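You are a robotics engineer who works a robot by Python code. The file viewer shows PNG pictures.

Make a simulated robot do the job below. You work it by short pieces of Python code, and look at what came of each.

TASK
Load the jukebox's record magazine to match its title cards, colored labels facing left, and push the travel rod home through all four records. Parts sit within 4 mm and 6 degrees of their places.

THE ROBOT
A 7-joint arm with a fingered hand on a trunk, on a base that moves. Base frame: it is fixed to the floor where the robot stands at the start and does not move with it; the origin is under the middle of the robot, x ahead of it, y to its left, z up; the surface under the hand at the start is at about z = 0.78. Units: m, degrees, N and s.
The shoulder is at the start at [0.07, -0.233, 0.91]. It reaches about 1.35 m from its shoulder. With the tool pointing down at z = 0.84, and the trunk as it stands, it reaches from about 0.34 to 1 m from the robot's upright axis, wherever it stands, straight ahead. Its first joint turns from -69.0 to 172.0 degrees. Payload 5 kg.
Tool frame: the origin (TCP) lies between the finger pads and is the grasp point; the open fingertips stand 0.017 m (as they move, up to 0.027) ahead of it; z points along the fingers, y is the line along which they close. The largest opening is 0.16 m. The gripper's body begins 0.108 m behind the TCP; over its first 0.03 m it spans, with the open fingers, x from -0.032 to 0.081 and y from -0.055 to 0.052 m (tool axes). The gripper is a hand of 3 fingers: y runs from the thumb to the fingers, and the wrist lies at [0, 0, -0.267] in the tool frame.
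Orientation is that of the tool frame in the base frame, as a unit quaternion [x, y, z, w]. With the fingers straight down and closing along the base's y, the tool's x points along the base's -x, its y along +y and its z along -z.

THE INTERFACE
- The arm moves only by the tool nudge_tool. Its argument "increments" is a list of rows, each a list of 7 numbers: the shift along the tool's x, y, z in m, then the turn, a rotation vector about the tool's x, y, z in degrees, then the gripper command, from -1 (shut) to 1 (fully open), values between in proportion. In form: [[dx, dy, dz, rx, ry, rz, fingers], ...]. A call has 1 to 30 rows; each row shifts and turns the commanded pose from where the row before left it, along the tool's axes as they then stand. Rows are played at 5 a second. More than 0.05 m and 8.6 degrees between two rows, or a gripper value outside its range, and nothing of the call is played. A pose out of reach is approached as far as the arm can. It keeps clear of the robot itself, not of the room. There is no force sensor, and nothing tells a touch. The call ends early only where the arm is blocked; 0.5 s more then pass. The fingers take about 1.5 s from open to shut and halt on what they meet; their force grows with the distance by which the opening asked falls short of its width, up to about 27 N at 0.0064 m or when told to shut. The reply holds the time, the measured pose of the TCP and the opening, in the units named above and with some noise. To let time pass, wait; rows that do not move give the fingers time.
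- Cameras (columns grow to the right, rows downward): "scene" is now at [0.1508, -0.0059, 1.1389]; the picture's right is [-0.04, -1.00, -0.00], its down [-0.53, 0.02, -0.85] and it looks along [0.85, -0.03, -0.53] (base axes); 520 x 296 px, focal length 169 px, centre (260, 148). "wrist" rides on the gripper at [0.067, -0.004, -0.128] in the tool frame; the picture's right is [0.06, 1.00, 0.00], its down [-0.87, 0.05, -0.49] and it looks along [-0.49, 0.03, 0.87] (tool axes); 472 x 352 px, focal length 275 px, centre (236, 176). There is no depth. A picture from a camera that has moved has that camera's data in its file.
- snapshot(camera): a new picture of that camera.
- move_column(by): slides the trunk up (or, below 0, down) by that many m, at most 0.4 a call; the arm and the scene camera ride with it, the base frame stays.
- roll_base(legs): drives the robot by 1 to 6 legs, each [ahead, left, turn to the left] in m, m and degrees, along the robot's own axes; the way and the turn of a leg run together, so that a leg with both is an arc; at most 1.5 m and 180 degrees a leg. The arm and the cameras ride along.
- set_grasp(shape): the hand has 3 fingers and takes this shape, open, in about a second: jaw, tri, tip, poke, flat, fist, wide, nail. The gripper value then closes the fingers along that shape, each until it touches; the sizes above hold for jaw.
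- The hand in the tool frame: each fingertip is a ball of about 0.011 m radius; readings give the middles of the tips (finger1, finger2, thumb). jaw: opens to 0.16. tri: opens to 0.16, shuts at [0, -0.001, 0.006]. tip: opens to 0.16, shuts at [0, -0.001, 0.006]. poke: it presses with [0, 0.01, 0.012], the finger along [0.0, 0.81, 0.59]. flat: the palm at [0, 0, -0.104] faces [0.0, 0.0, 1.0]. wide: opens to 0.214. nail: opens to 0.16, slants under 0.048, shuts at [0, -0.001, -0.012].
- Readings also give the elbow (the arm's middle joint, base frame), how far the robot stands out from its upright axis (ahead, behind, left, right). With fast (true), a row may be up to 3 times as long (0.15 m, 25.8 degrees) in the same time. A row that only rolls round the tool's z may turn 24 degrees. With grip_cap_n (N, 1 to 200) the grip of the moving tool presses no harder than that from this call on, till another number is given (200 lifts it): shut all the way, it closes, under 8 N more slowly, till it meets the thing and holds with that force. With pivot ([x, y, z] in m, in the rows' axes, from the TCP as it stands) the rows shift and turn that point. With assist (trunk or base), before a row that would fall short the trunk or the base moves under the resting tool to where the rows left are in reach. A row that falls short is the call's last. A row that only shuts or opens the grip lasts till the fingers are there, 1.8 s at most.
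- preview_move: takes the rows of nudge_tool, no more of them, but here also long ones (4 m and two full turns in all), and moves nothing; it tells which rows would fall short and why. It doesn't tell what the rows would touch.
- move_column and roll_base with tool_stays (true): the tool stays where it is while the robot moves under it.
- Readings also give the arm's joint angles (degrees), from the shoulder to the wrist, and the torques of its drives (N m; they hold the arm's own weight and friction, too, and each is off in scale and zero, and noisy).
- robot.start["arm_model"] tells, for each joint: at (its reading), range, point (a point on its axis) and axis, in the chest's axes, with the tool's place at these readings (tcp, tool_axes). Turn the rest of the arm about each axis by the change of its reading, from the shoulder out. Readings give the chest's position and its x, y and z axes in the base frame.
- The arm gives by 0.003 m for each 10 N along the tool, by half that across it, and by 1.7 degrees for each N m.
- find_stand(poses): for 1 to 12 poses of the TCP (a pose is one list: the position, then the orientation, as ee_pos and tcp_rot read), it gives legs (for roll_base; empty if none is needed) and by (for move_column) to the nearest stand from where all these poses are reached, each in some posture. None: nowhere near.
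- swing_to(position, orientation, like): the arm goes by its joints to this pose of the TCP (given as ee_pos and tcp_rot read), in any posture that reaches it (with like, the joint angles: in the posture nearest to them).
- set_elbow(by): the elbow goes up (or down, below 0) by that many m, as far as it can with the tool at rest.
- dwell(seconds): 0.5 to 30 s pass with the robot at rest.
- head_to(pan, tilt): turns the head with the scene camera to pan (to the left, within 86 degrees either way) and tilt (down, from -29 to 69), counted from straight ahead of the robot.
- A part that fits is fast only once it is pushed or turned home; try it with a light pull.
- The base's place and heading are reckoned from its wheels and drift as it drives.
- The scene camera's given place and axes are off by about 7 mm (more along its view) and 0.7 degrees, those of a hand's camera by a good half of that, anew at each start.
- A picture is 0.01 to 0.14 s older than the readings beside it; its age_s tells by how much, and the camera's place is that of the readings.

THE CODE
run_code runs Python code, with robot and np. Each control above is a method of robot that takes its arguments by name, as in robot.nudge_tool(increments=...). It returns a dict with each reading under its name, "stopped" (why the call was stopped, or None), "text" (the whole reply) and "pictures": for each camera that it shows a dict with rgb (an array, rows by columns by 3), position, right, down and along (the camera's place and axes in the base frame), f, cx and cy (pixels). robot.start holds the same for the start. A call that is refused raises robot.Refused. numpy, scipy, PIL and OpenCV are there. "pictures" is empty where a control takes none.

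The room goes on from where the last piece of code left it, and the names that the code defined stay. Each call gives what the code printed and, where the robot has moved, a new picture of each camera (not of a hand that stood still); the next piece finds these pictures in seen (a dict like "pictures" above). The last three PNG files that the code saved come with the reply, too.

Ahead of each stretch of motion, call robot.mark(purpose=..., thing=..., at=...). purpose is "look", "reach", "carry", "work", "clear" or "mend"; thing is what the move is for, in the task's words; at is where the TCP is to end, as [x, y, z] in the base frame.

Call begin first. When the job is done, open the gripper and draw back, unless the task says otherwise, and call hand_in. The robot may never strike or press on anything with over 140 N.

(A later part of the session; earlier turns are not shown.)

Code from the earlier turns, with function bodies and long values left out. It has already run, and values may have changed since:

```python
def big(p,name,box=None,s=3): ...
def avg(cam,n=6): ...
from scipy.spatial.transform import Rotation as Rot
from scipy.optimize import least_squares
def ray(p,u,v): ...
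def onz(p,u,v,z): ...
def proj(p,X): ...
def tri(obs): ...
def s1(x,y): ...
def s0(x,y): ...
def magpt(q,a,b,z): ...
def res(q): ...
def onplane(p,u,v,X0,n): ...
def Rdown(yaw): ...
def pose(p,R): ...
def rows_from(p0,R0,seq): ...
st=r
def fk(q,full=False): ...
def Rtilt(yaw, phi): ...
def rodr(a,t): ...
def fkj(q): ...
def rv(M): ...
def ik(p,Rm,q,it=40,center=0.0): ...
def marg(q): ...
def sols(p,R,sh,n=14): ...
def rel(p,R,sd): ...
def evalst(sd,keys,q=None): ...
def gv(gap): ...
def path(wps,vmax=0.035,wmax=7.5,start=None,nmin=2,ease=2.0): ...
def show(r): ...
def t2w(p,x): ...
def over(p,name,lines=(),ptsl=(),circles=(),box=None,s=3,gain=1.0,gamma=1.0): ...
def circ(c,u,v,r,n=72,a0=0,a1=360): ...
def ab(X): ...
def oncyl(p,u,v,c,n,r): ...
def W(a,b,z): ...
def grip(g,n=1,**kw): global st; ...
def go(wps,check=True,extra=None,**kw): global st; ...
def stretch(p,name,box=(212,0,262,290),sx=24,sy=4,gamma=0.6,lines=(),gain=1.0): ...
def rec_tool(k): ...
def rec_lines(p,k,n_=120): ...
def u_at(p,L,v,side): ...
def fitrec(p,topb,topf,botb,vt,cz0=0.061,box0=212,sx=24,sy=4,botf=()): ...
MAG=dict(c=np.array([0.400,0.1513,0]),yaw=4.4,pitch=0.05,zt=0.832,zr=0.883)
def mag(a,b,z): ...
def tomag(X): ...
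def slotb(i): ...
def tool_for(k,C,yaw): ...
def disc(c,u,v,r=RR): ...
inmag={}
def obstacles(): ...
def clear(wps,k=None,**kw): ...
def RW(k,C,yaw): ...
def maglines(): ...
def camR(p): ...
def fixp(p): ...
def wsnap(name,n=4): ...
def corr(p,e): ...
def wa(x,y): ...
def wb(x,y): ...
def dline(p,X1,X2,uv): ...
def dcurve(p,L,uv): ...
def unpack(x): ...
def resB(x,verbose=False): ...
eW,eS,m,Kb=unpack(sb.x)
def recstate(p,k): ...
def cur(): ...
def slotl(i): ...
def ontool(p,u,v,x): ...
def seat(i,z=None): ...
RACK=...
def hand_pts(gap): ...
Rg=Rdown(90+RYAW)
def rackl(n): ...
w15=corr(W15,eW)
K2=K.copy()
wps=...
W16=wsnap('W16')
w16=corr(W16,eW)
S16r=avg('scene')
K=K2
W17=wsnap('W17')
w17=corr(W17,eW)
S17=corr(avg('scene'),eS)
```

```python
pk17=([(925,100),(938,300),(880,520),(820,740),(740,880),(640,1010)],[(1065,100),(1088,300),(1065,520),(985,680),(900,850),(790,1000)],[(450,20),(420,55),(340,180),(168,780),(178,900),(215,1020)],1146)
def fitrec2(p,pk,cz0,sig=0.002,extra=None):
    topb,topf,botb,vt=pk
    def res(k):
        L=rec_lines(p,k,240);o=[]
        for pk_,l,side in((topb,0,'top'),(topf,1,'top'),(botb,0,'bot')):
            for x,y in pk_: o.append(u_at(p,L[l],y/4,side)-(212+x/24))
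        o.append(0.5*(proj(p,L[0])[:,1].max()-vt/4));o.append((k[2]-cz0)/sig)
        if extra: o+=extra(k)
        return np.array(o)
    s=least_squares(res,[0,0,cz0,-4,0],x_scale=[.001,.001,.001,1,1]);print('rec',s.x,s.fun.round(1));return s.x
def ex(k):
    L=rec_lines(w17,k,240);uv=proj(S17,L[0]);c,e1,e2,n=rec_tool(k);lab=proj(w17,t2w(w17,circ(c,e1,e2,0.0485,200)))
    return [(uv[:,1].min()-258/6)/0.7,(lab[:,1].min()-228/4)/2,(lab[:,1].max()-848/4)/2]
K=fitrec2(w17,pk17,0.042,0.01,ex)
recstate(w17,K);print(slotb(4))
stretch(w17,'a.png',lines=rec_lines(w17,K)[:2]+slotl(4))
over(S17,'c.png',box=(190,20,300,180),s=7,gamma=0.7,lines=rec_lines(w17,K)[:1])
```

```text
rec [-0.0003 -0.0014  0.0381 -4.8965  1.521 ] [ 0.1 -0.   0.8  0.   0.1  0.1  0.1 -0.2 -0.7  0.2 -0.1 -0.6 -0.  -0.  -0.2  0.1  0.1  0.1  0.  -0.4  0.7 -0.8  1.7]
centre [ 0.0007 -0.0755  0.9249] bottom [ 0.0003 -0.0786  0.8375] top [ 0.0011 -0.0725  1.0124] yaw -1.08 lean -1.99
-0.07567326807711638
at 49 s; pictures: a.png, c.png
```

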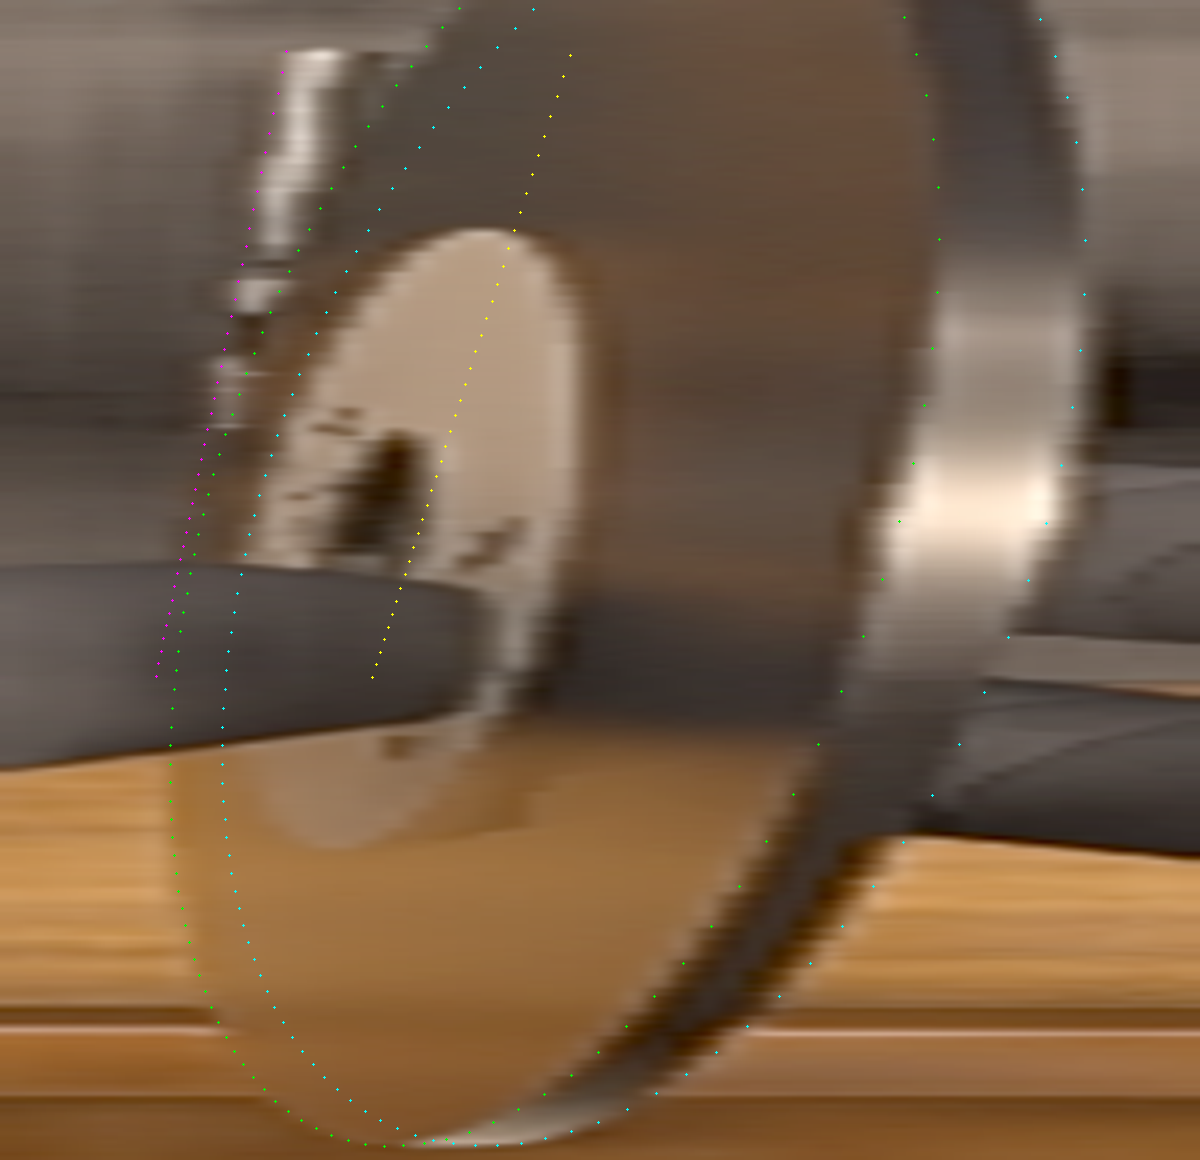

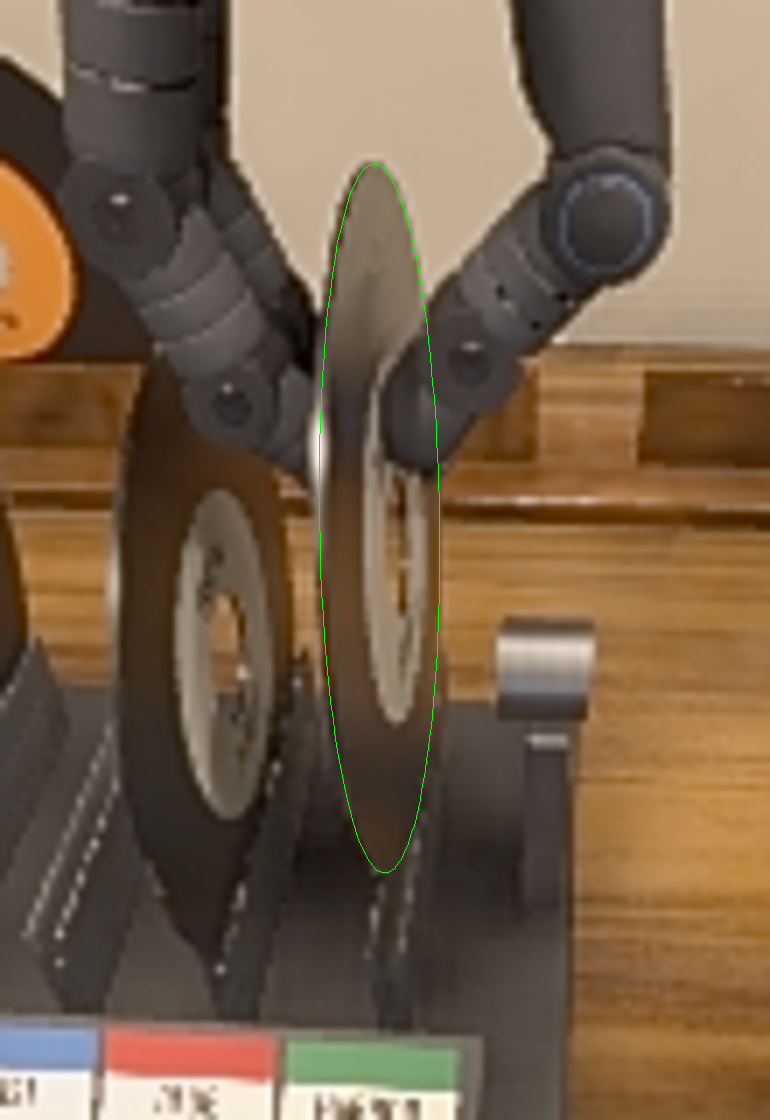

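```python
robot.mark(purpose="mend",thing="green record, off the lip and into slot 4",at=list(mag(0,slotb(4),0.94)))
p,R=cur()
r=go([(p+[0,0,0.008],R,-1),RW(K,mag(0,slotb(4),0.9335),MAG['yaw'])],vmax=0.006,wmax=1.5,ease=1.0)
W18=wsnap('W18');w18=corr(W18,eW);S18=corr(avg('scene'),eS)
recstate(w18,K)
stretch(w18,'a.png',lines=rec_lines(w18,K)[:2]+slotl(4))
over(S18,'c.png',box=(190,20,300,180),s=7,gamma=0.7,lines=rec_lines(w18,K)[:1])
```

```text
t 50.1 p [0.4082 0.0733 0.9711] eul [5.95 0.37 4.92] gap 0.0 stopped None
 q [144.4, 21.8, -89.6, 125.4, -65.1, 50.6, 112.1] tq [29.78, -1.34, 13.61, -16.01, 0.59, -0.18, 0.17] chest [0.0027, -0.0032, 0.9086]
 tips [[0.0146, 0.0062, 0.005], [-0.0149, 0.0058, 0.0054], [0.0001, -0.008, 0.0027]]
 ab [0.4127 0.041  0.9711] err [-0.0006 -0.0009 -0.0006]
centre [ 0.0012 -0.0768  0.9329] bottom [ 0.0012 -0.0768  0.8454] top [ 0.0012 -0.0768  1.0204] yaw -0.02 lean -0.0
at 50 s; pictures: scene, wrist, a.png, c.png
```

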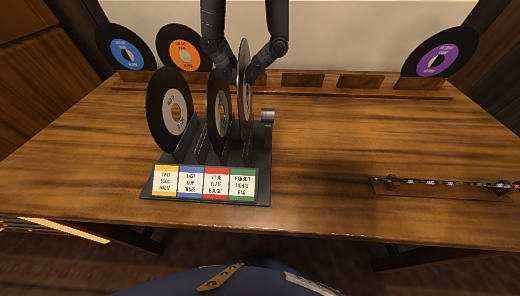

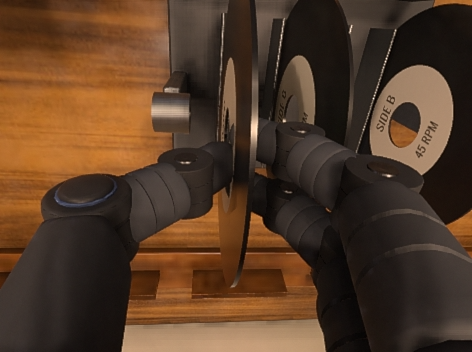

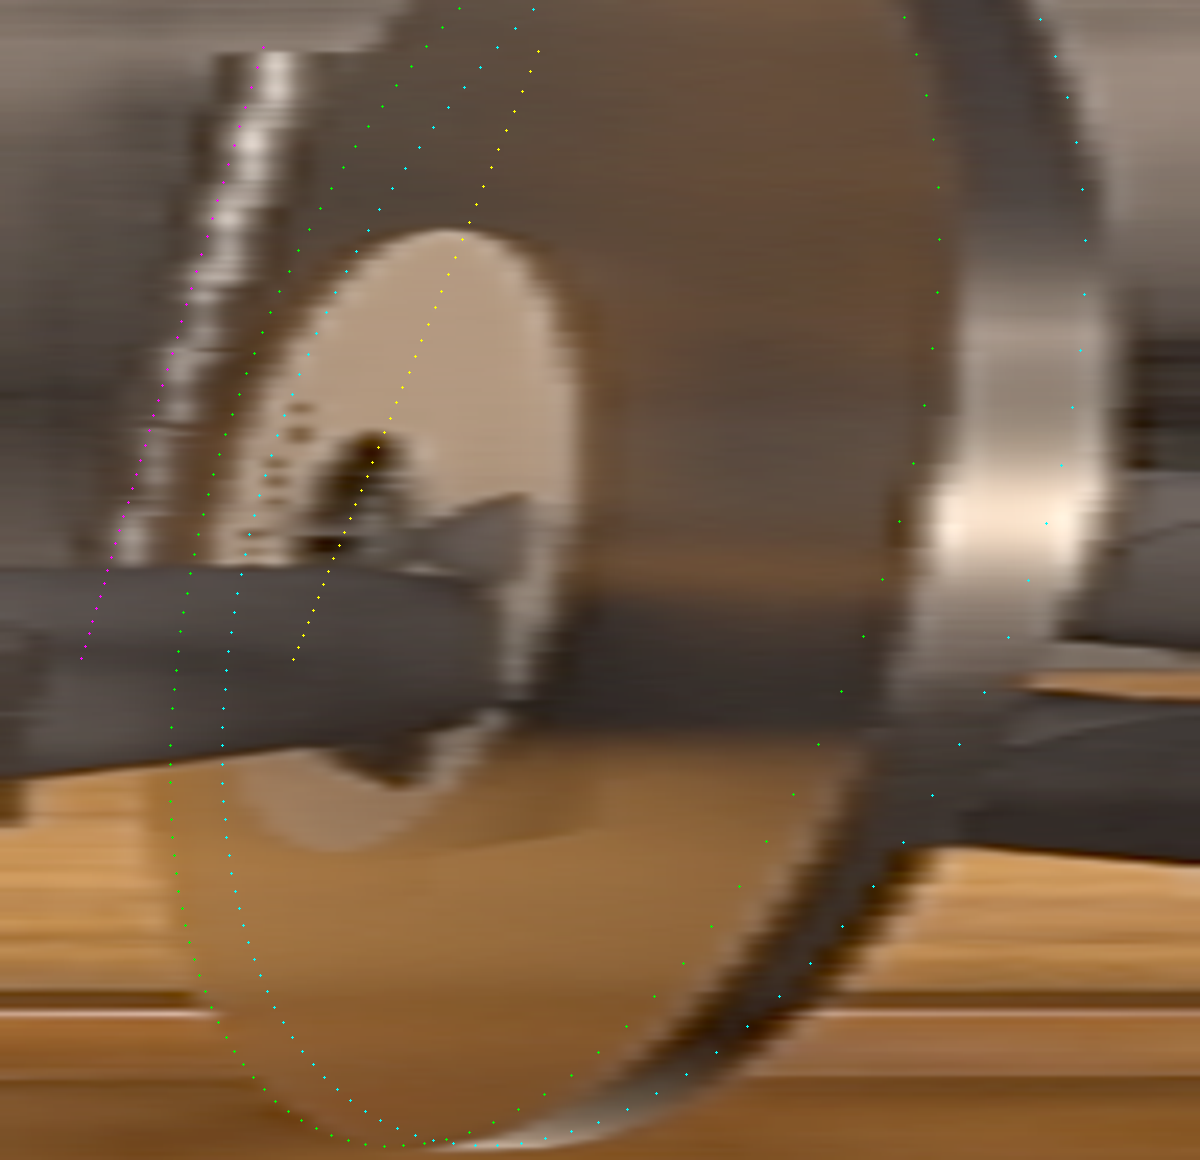

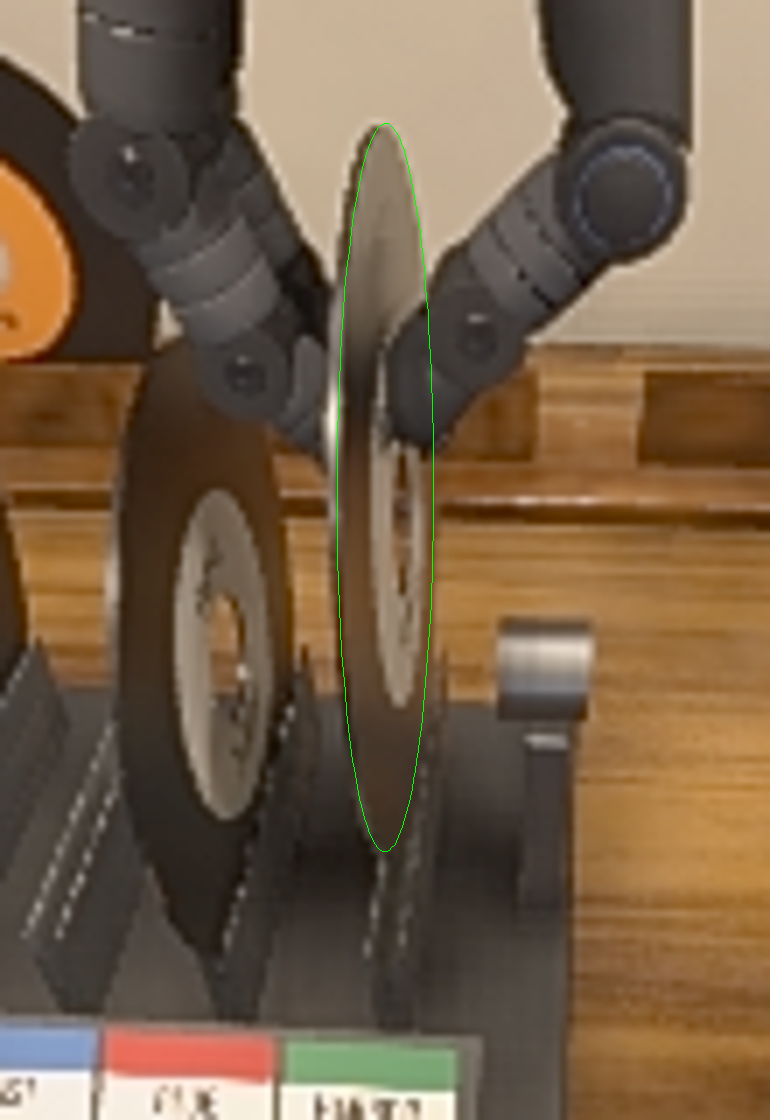

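```python
pk18=([(925,100),(962,300),(915,520),(868,740),(790,880),(690,1010)],[(1062,100),(1108,300),(1098,520),(1015,680),(935,860),(820,1000)],[(400,20),(372,48),(143,780),(158,900),(205,1020)],1151)
K=fitrec2(w18,pk18,0.038,0.002)
recstate(w18,K)
r=go([RW(K,mag(0,slotb(4)+0.0008,0.932),MAG['yaw'])],vmax=0.006,wmax=1.5,ease=1.0)
W19=wsnap('W19');w19=corr(W19,eW)
recstate(w19,K)
stretch(w19,'a.png',lines=rec_lines(w19,K)[:2]+slotl(4))
```

```text
rec [-0.0011 -0.0015  0.038  -5.7329  1.4007] [ 0.1 -0.3  0.7 -0.2 -0.1 -0.1  0.2 -0.3 -0.8  0.6  0.   0.1 -0.   0.1 -0.1  0.   0.1  0.  -0. ]
centre [ 0.002  -0.0775  0.9331] bottom [ 0.002  -0.0787  0.8456] top [ 0.002  -0.0762  1.0205] yaw 0.1 lean -0.84
t 50.7 p [0.4074 0.0752 0.9708] eul [6.19 0.31 5.73] gap 0.0 stopped None
 q [143.9, 22.2, -89.0, 125.8, -64.5, 50.0, 112.9] tq [29.78, -1.2, 14.39, -15.29, 0.55, -0.02, 0.1] chest [0.0027, -0.0031, 0.9086]
 tips [[0.0146, 0.0062, 0.005], [-0.0149, 0.0058, 0.0054], [0.0001, -0.008, 0.0027]]
 ab [0.412  0.043  0.9708] err [-0.0006  0.0002  0.0007]
centre [ 0.0002 -0.0747  0.9327] bottom [ 0.0007 -0.0747  0.8452] top [-0.0003 -0.0747  1.0202] yaw 0.16 lean 0.01
at 51 s; pictures: scene, wrist, a.png
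```

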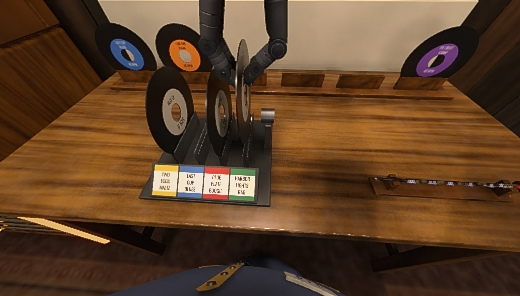

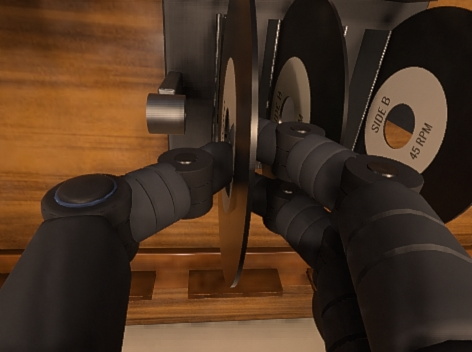

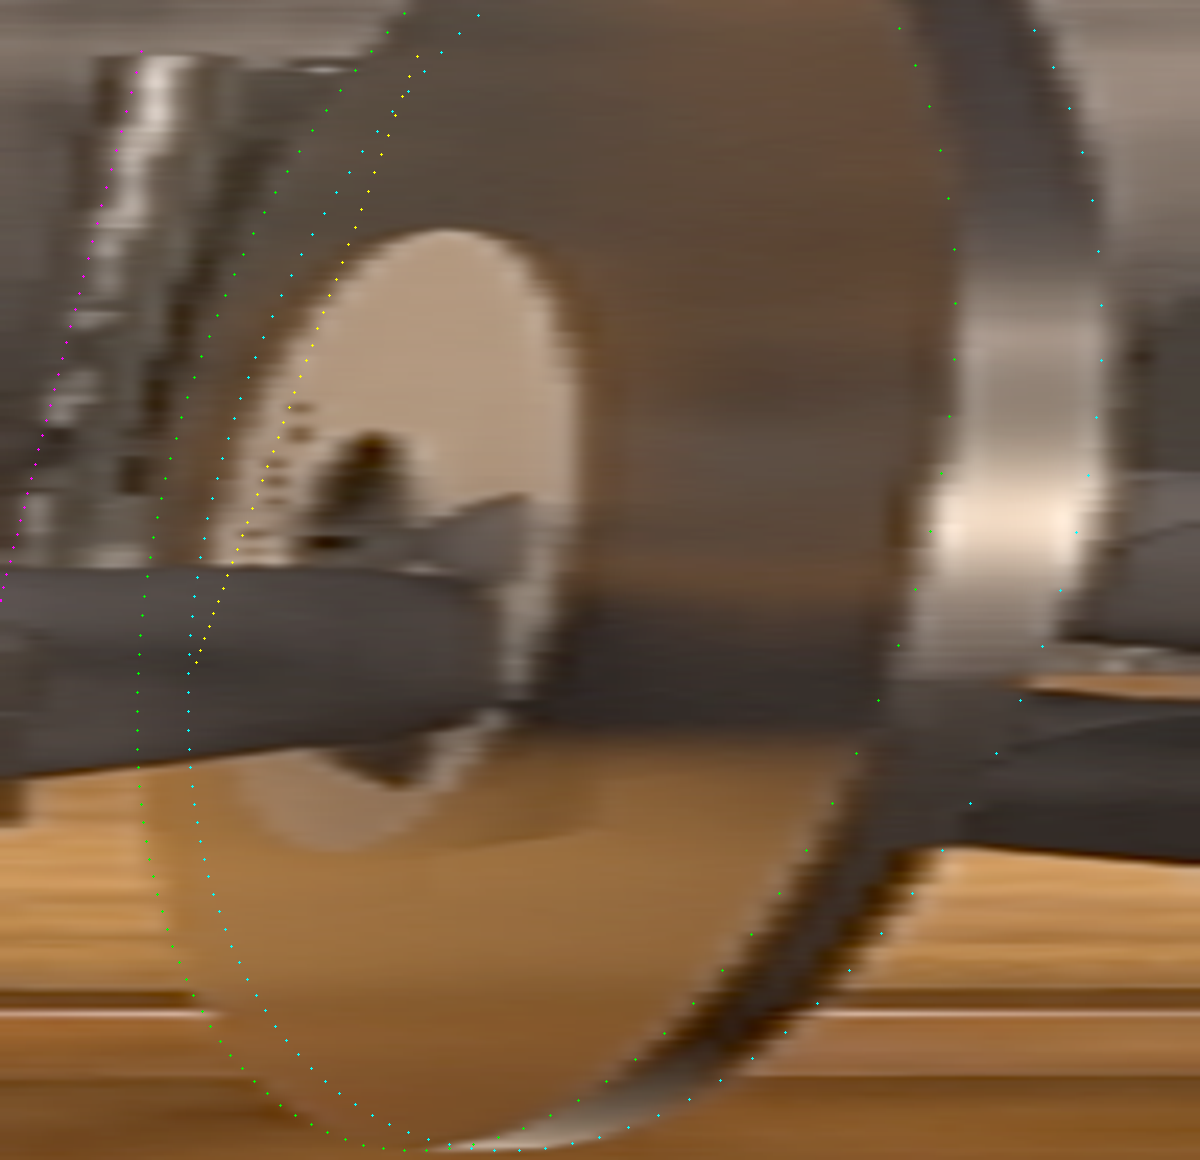

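```python
p,R=cur()
r=go([(p-[0,0,0.018],R,-1)],vmax=0.007,ease=1.0)
W20=wsnap('W20');w20=corr(W20,eW);S20=corr(avg('scene'),eS)
recstate(w20,K)
stretch(w20,'a.png',lines=rec_lines(w20,K)[:2]+slotl(4))
over(S20,'c.png',box=(190,20,300,180),s=7,gamma=0.7,lines=rec_lines(w20,K)[:1])
```

```text
t 51.7 p [0.407  0.0755 0.9518] eul [6.19 0.31 5.73] gap 0.0 stopped None
 q [142.9, 22.0, -89.4, 127.3, -63.4, 48.2, 114.3] tq [31.58, -0.28, 13.67, -14.85, 0.43, 0.0, 0.19] chest [0.0021, -0.0015, 0.9087]
 tips [[0.0146, 0.0062, 0.005], [-0.0149, 0.0058, 0.0054], [0.0001, -0.008, 0.0027]]
 ab [0.4117 0.0433 0.9518] err [-0.0009  0.0004 -0.001 ]
centre [-0.0005 -0.0754  0.9133] bottom [-0.0002 -0.0755  0.8258] top [-0.0007 -0.0754  1.0008] yaw 0.14 lean -0.03
at 52 s; pictures: scene, wrist, a.png, c.png
```

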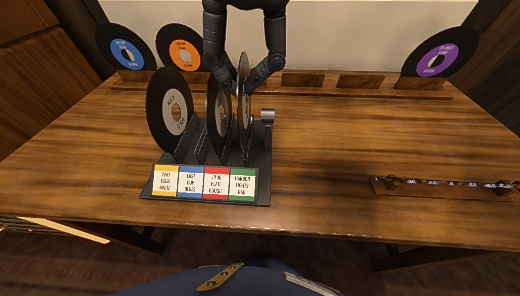

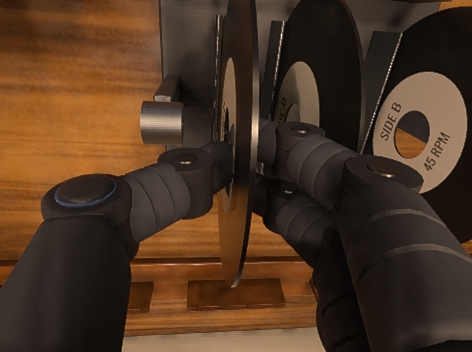

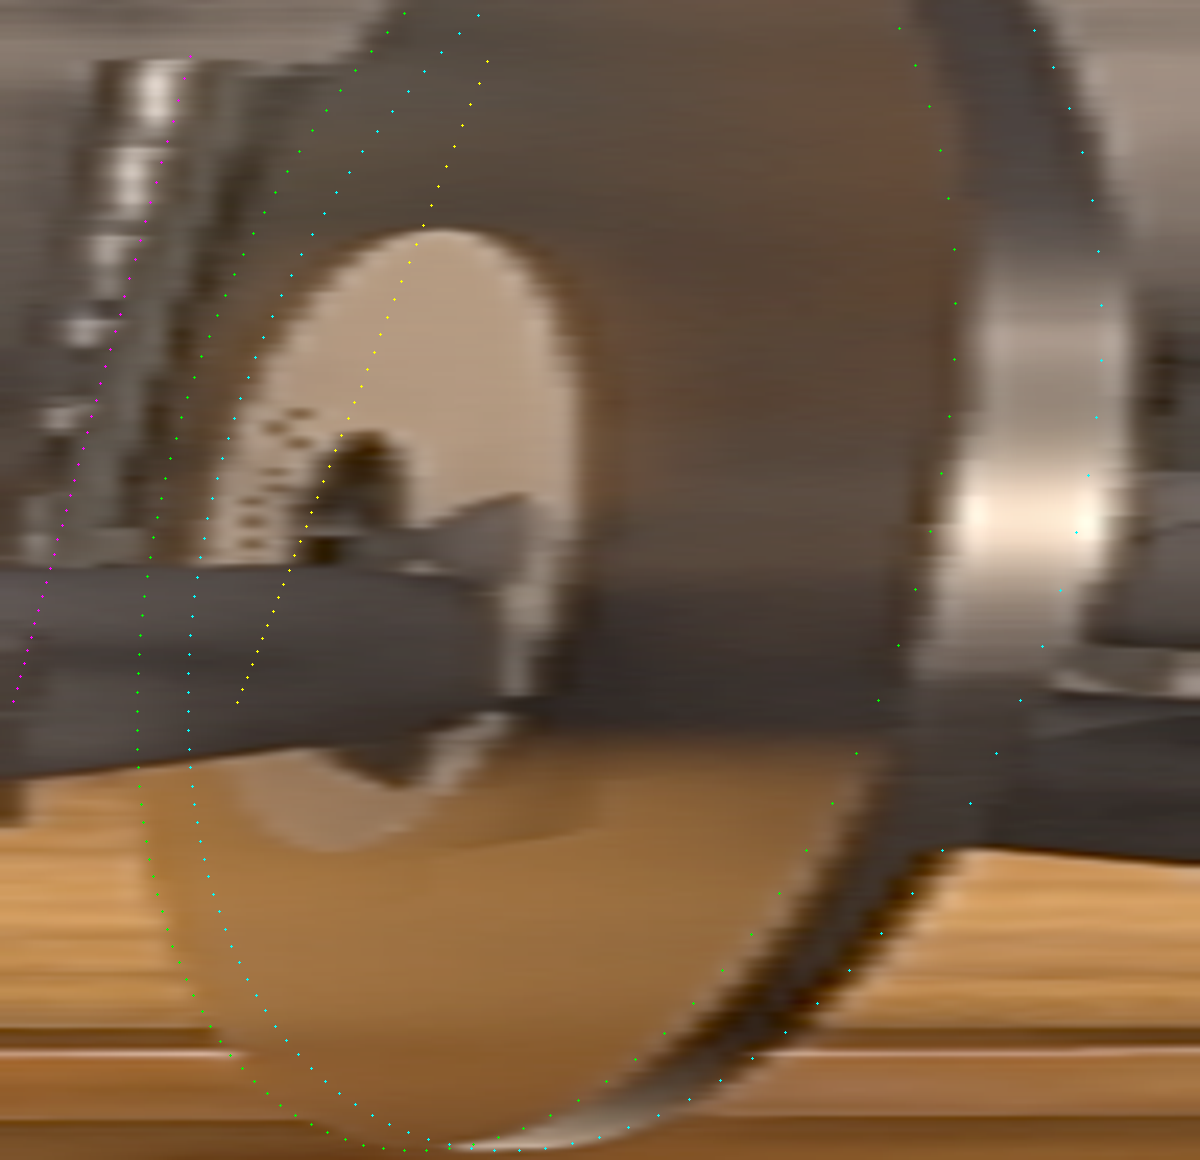

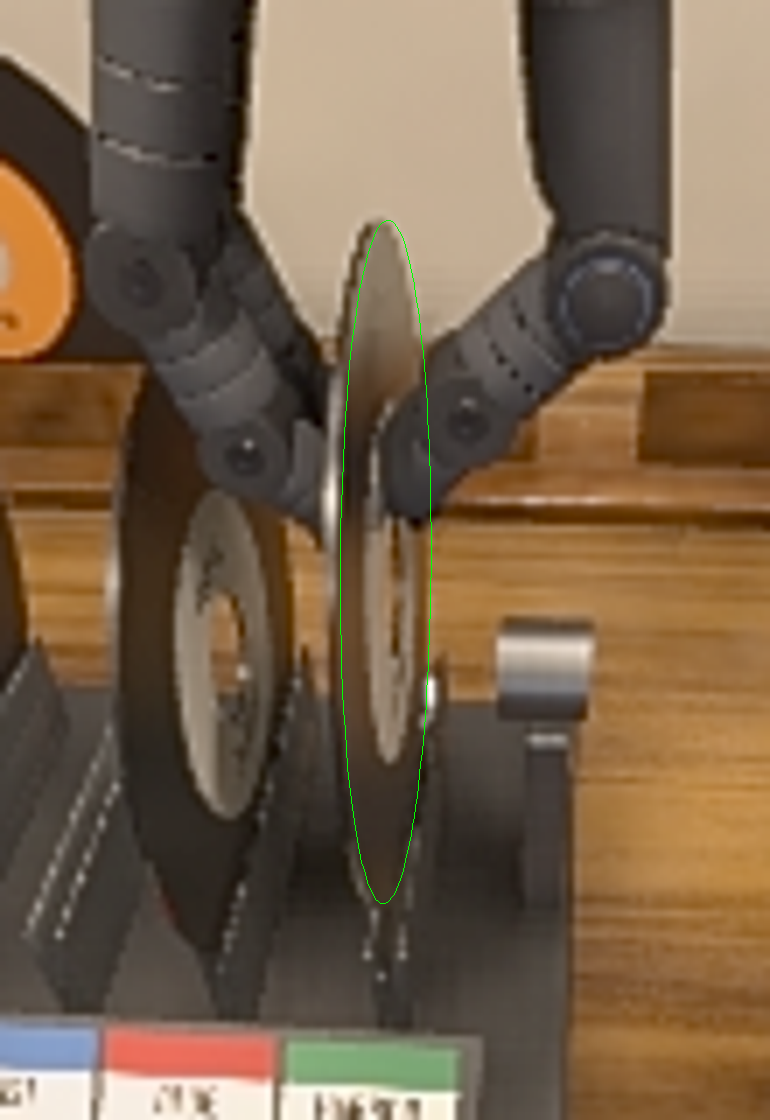

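```python
p,R=cur()
r=go([(p-[0,0.0005,0.019],R,-1)],vmax=0.008,ease=1.0)
W21=wsnap('W21');w21=corr(W21,eW);recstate(w21,K)
stretch(w21,'b.png',lines=rec_lines(w21,K)[:2]+slotl(4))
robot.mark(purpose="clear",thing="green record in slot 4",at=list(mag(0,slotb(4),1.01)))
r=grip(gv(0.009))
W22=wsnap('W22');w22=corr(W22,eW);S22=corr(avg('scene'),eS)
stretch(w22,'a.png',lines=seat(4)[:1]+slotl(4))
over(S22,'c.png',box=(190,20,300,180),s=7,gamma=0.7,lines=seat(4)+seat(3))
```

```text
t 53.0 p [0.4061 0.0747 0.9336] eul [6.18 0.43 5.83] gap 0.0 stopped None
 q [141.4, 21.9, -89.5, 128.7, -62.9, 46.2, 115.5] tq [30.81, -0.25, 14.3, -14.26, 0.67, -0.09, 0.27] chest [0.0021, -0.0015, 0.9087]
 tips [[0.0146, 0.0062, 0.005], [-0.0149, 0.0058, 0.0054], [0.0001, -0.008, 0.0027]]
 ab [0.4107 0.0426 0.9336] err [-0.0013  0.0008  0.0012]
centre [-0.0012 -0.0743  0.8969] bottom [-0.0009 -0.0742  0.8094] top [-0.0014 -0.0743  0.9844] yaw 0.15 lean 0.04
t 54.3 p [0.406  0.0746 0.9336] eul [6.18 0.43 5.83] gap 0.0095 stopped None
 q [141.4, 21.9, -89.5, 128.7, -62.9, 46.2, 115.5] tq [30.35, -1.21, 14.27, -14.77, 0.59, -0.08, 0.1] chest [0.0021, -0.0015, 0.9087]
 tips [[0.015, 0.0137, 0.0059], [-0.0155, 0.0132, 0.006], [0.0004, -0.0142, 0.003]]
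at 54 s; pictures: scene, wrist, b.png, a.png, c.png
```

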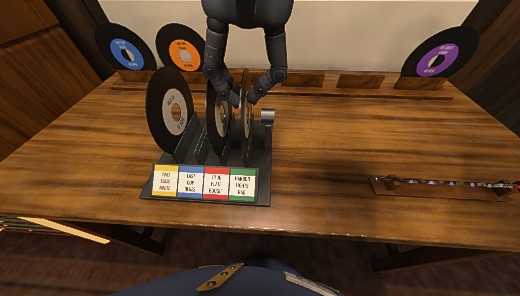

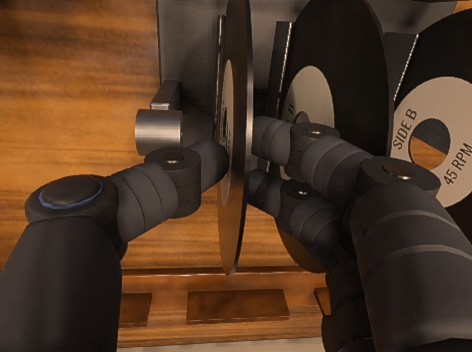

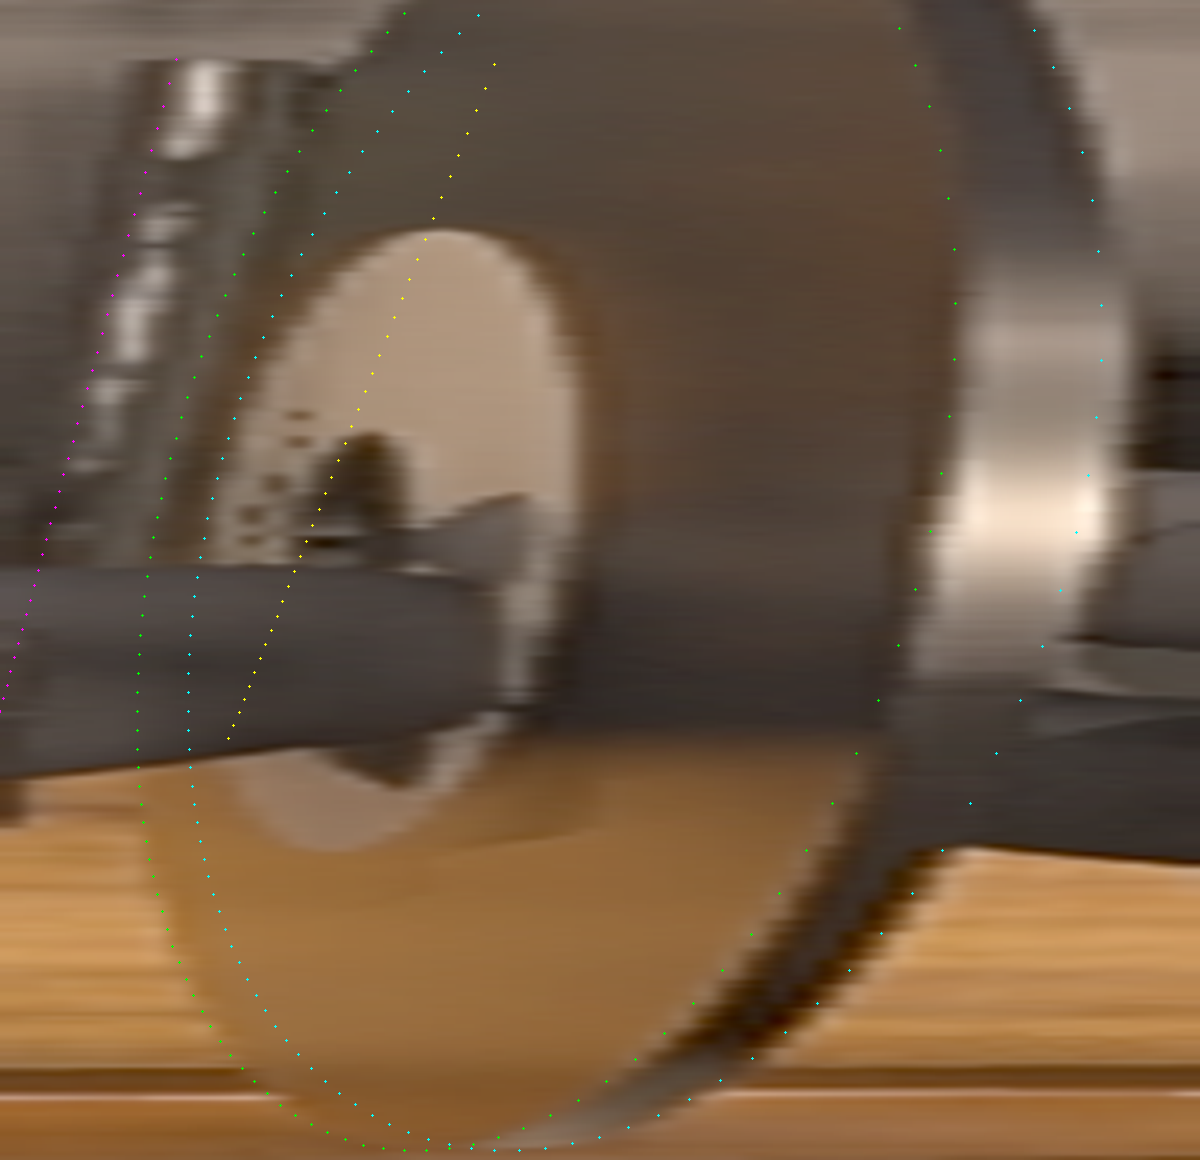

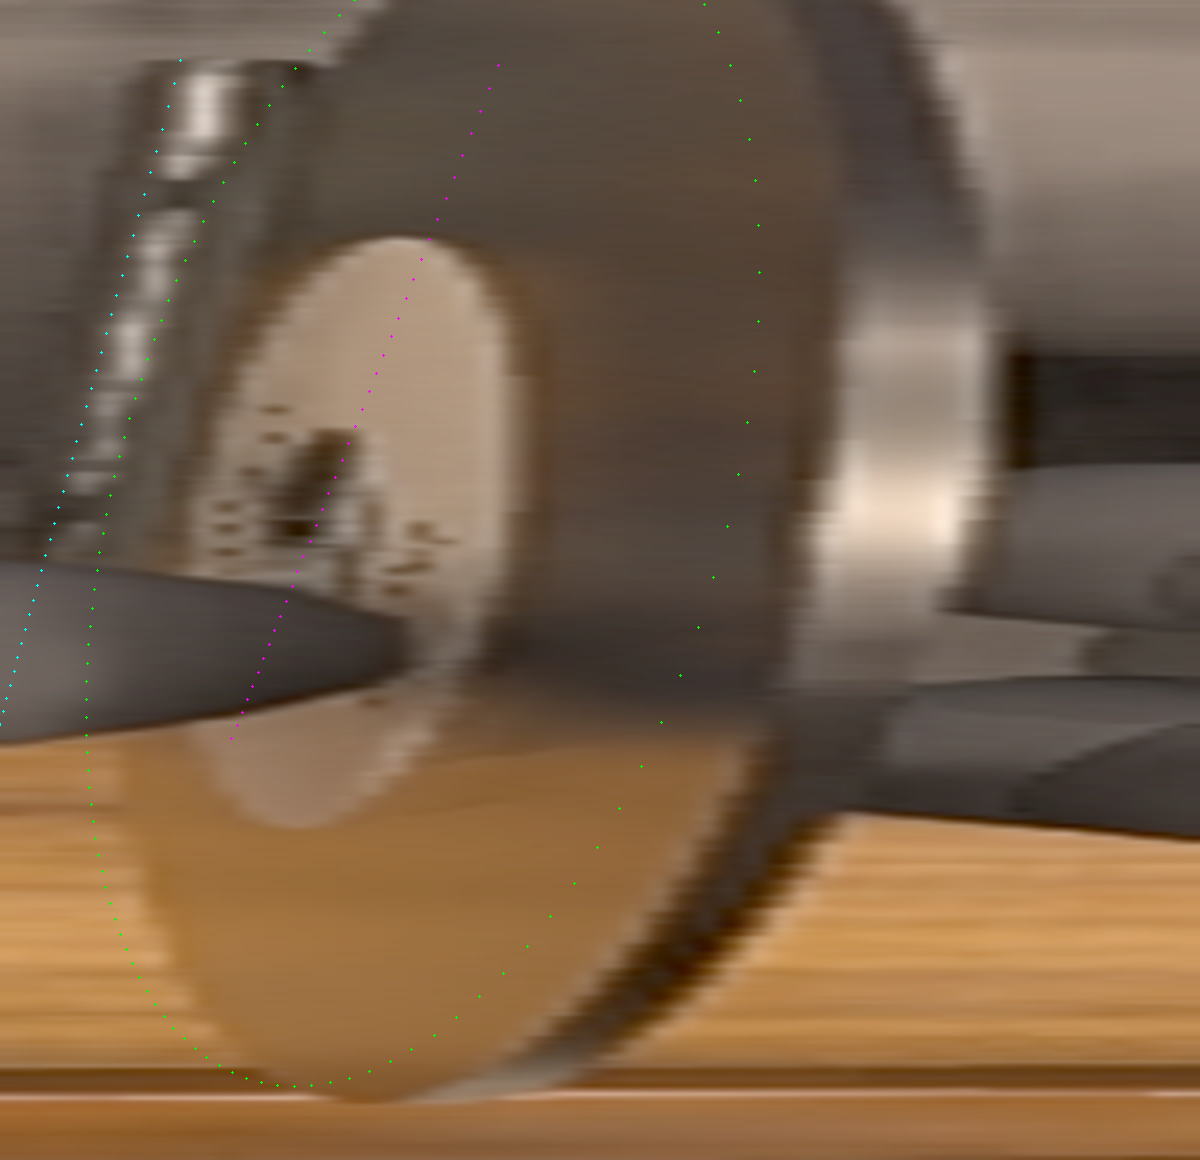

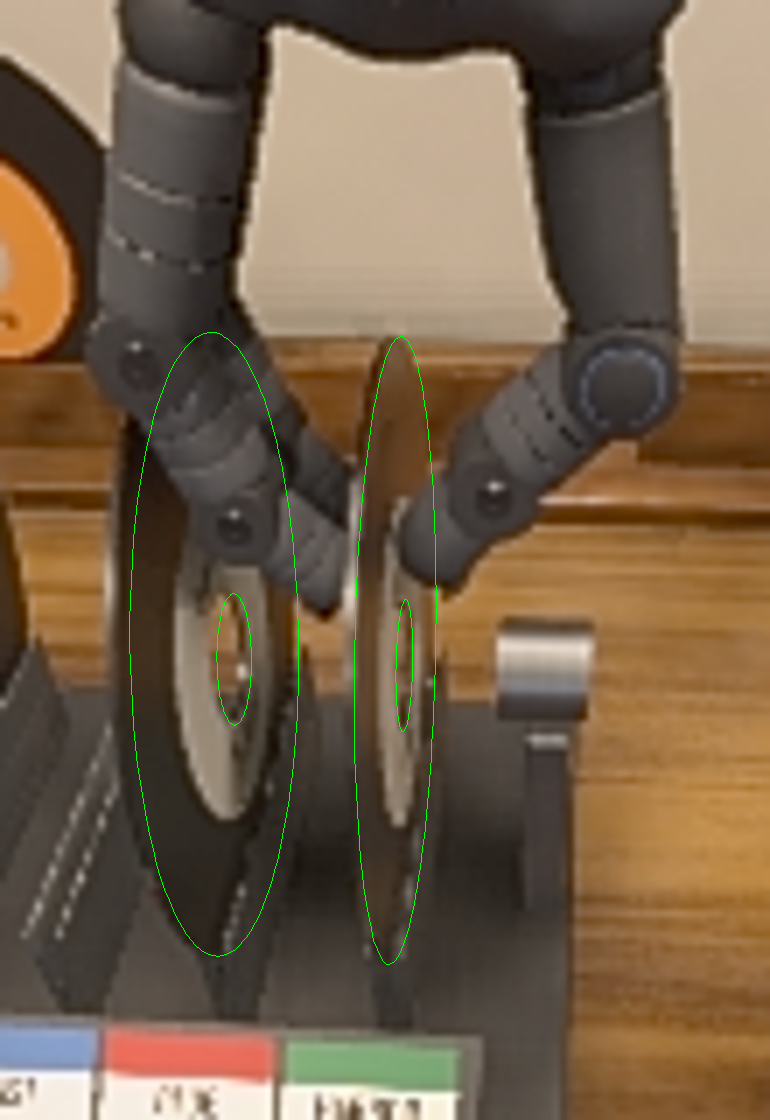

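```python
inmag[4]='green'
p,R=cur()
r=go([(p+[0,0,0.03],R,gv(0.0095)),(p+[0,0,0.085],R,gv(0.02))],vmax=0.022)
S23r=avg('scene',8);S23=corr(S23r,eS)
over(S23,'c.png',box=(130,40,300,180),s=7,gamma=0.7,lines=seat(4)+seat(3)+seat(1))
Rp=Rdown(4.5)*Rot.from_euler('x',-3,degrees=True);print((Rp*Rot.from_quat([0,1,0,0]).inv()).as_euler('zyx',degrees=True))
keysB=[(RACK['blue']+[0,0,0.0755],Rg),(RACK['blue']+[0,0,0.14],Rg),(mag(0.19,slotb(2),1.03),Rp),(mag(0,slotb(2),1.02),Rp),(mag(0,slotb(2),0.96),Rp)]
keysD=[([0.347,-0.36,0.90],Rg),([0.347,-0.36,0.805],Rg),(mag(0,-0.31,0.885),Rg),(mag(0,-0.16,0.885),Rg)]
qn=np.array(st['joint angles'])
out=[]
for dx in (0,-0.06,-0.12,-0.18):
  for dy in (-0.05,0.05,0.13,0.2,0.27):
    for dz in (0.1,0.2,0.3,0.4):
      for h in (0,8,16,25):
        m_,qs=evalst((dx,dy,dz,h),keysB+keysD,qn)
        out.append((m_[:5].min(),m_[5:].min(),dx,dy,dz,h,m_.round(0)))
out.sort(key=lambda o:-min(o[0],o[1]))
for o in out[:25]: print(np.round(o[:6],2),o[6])
```

```text
t 55.9 p [0.4075 0.0754 1.0192] eul [6.18 0.43 5.83] gap 0.0199 stopped None
 q [147.5, 22.3, -89.3, 121.6, -66.6, 54.9, 109.0] tq [28.01, -1.71, 12.83, -16.81, 0.49, -0.04, 0.04] chest [0.0018, -0.0015, 0.9088]
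 tips [[0.0148, 0.0194, 0.0067], [-0.0151, 0.0212, 0.0075], [0.0002, -0.0218, 0.0051]]
 ab [0.4122 0.0432 1.0192] err [ 0.001   0.0001 -0.0009]
[4.4939 0.2353 2.9908]
[ 0.22  1.73 -0.18  0.27  0.4   0.  ] [ 0.  0. 22. 15. 16.  2. 12. 14. 18.]
[ 3.14 -1.05 -0.12  0.27  0.4   0.  ] [ 3.  3. 23.  8.  9. -1. 12. 12. 11.]
[ 2.91 -1.73 -0.18  0.2   0.4   8.  ] [ 3.  3. 22. 14. 14. -2. 13. 11. 15.]
[-1.74 -1.8  -0.06  0.2   0.4   0.  ] [-2. -2. 25.  4.  5. -2. 13.  7.  4.]
[-1.92 -2.02 -0.12  0.13  0.4   8.  ] [-2. -2. 24. 10. 11. -2. 13.  9.  8.]
[10.07 -2.02 -0.18  0.27  0.4   8.  ] [10. 10. 20. 11. 12. -2. 16.  6. 14.]
[ 6.97 -2.25 -0.18  0.27  0.4  16.  ] [20. 20. 17.  7.  8. -2. 25.  2.  1.]
[ 2.59 -2.32 -0.18  0.27  0.4  25.  ] [20. 19. 12.  3.  4. -2. 28. 16.  0.]
[ 8.21 -2.57 -0.18  0.13  0.4  25.  ] [18. 18. 17.  8.  9. -3. 16.  1.  7.]
[ 0.56 -2.61 -0.06  0.27  0.4   0.  ] [ 5.  5. 23.  1.  2. -3. 16.  7.  4.]
[-1.22 -2.77 -0.12  0.05  0.4  16.  ] [-1. -1. 23. 12. 13. -3.  7.  5.  6.]
[ 9.39 -2.8  -0.18  0.2   0.4  16.  ] [14. 13. 19.  9. 10. -3. 22.  2. 11.]
[ 3.59 -2.81 -0.12  0.27  0.4   8.  ] [12. 12. 20.  4.  5. -3. 20.  3.  8.]
[ 5.48 -2.82 -0.12  0.2   0.4   8.  ] [ 6.  5. 22.  6.  7. -3. 17.  6.  7.]
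[ 5.58 -2.98 -0.18  0.13  0.4  16.  ] [ 6.  6. 21. 13. 14. -3. 18.  6. 11.]
[ 0.08 -3.01 -0.06  0.13  0.4   8.  ] [ 0.  0. 25.  4.  5. -3.  8.  2.  1.]
[ 8.45 -3.11 -0.18  0.05  0.4  25.  ] [ 9.  8. 20. 13. 14. -3. 11.  4.  9.]
[ 7.2  -3.15 -0.12  0.05  0.4  25.  ] [11. 11. 21.  7.  8. -3.  5.  1.  2.]
[ 2.21 -3.4  -0.12  0.2   0.4  16.  ] [15. 15. 19.  2.  3. -3. 17.  1.  3.]
[-2.77 -3.46  0.    0.2   0.4   0.  ] [-1. -1. 20. -3. -2. -3. 11.  0. -3.]
[ 6.2  -3.48 -0.12  0.13  0.4  16.  ] [ 8.  8. 22.  6.  7. -3. 12.  4.  4.]
[-3.91  0.22 -0.12  0.2   0.4   0.  ] [-4. -4. 24. 11. 12.  0. 12. 14. 11.]
[-0.41 -4.03 -0.06  0.2   0.4   8.  ] [ 7.  7. 23. -0.  1. -4. 14.  4. -0.]
[-3.67 -4.22 -0.06  0.27  0.4   8.  ] [13. 13. 20. -4. -3. -4. 20.  1.  0.]
[-0.14 -4.23 -0.06  0.13  0.4  16.  ] [ 9.  9. 22. -0.  1. -4.  7. -1. -3.]
at 56 s; pictures: scene, wrist, c.png
```

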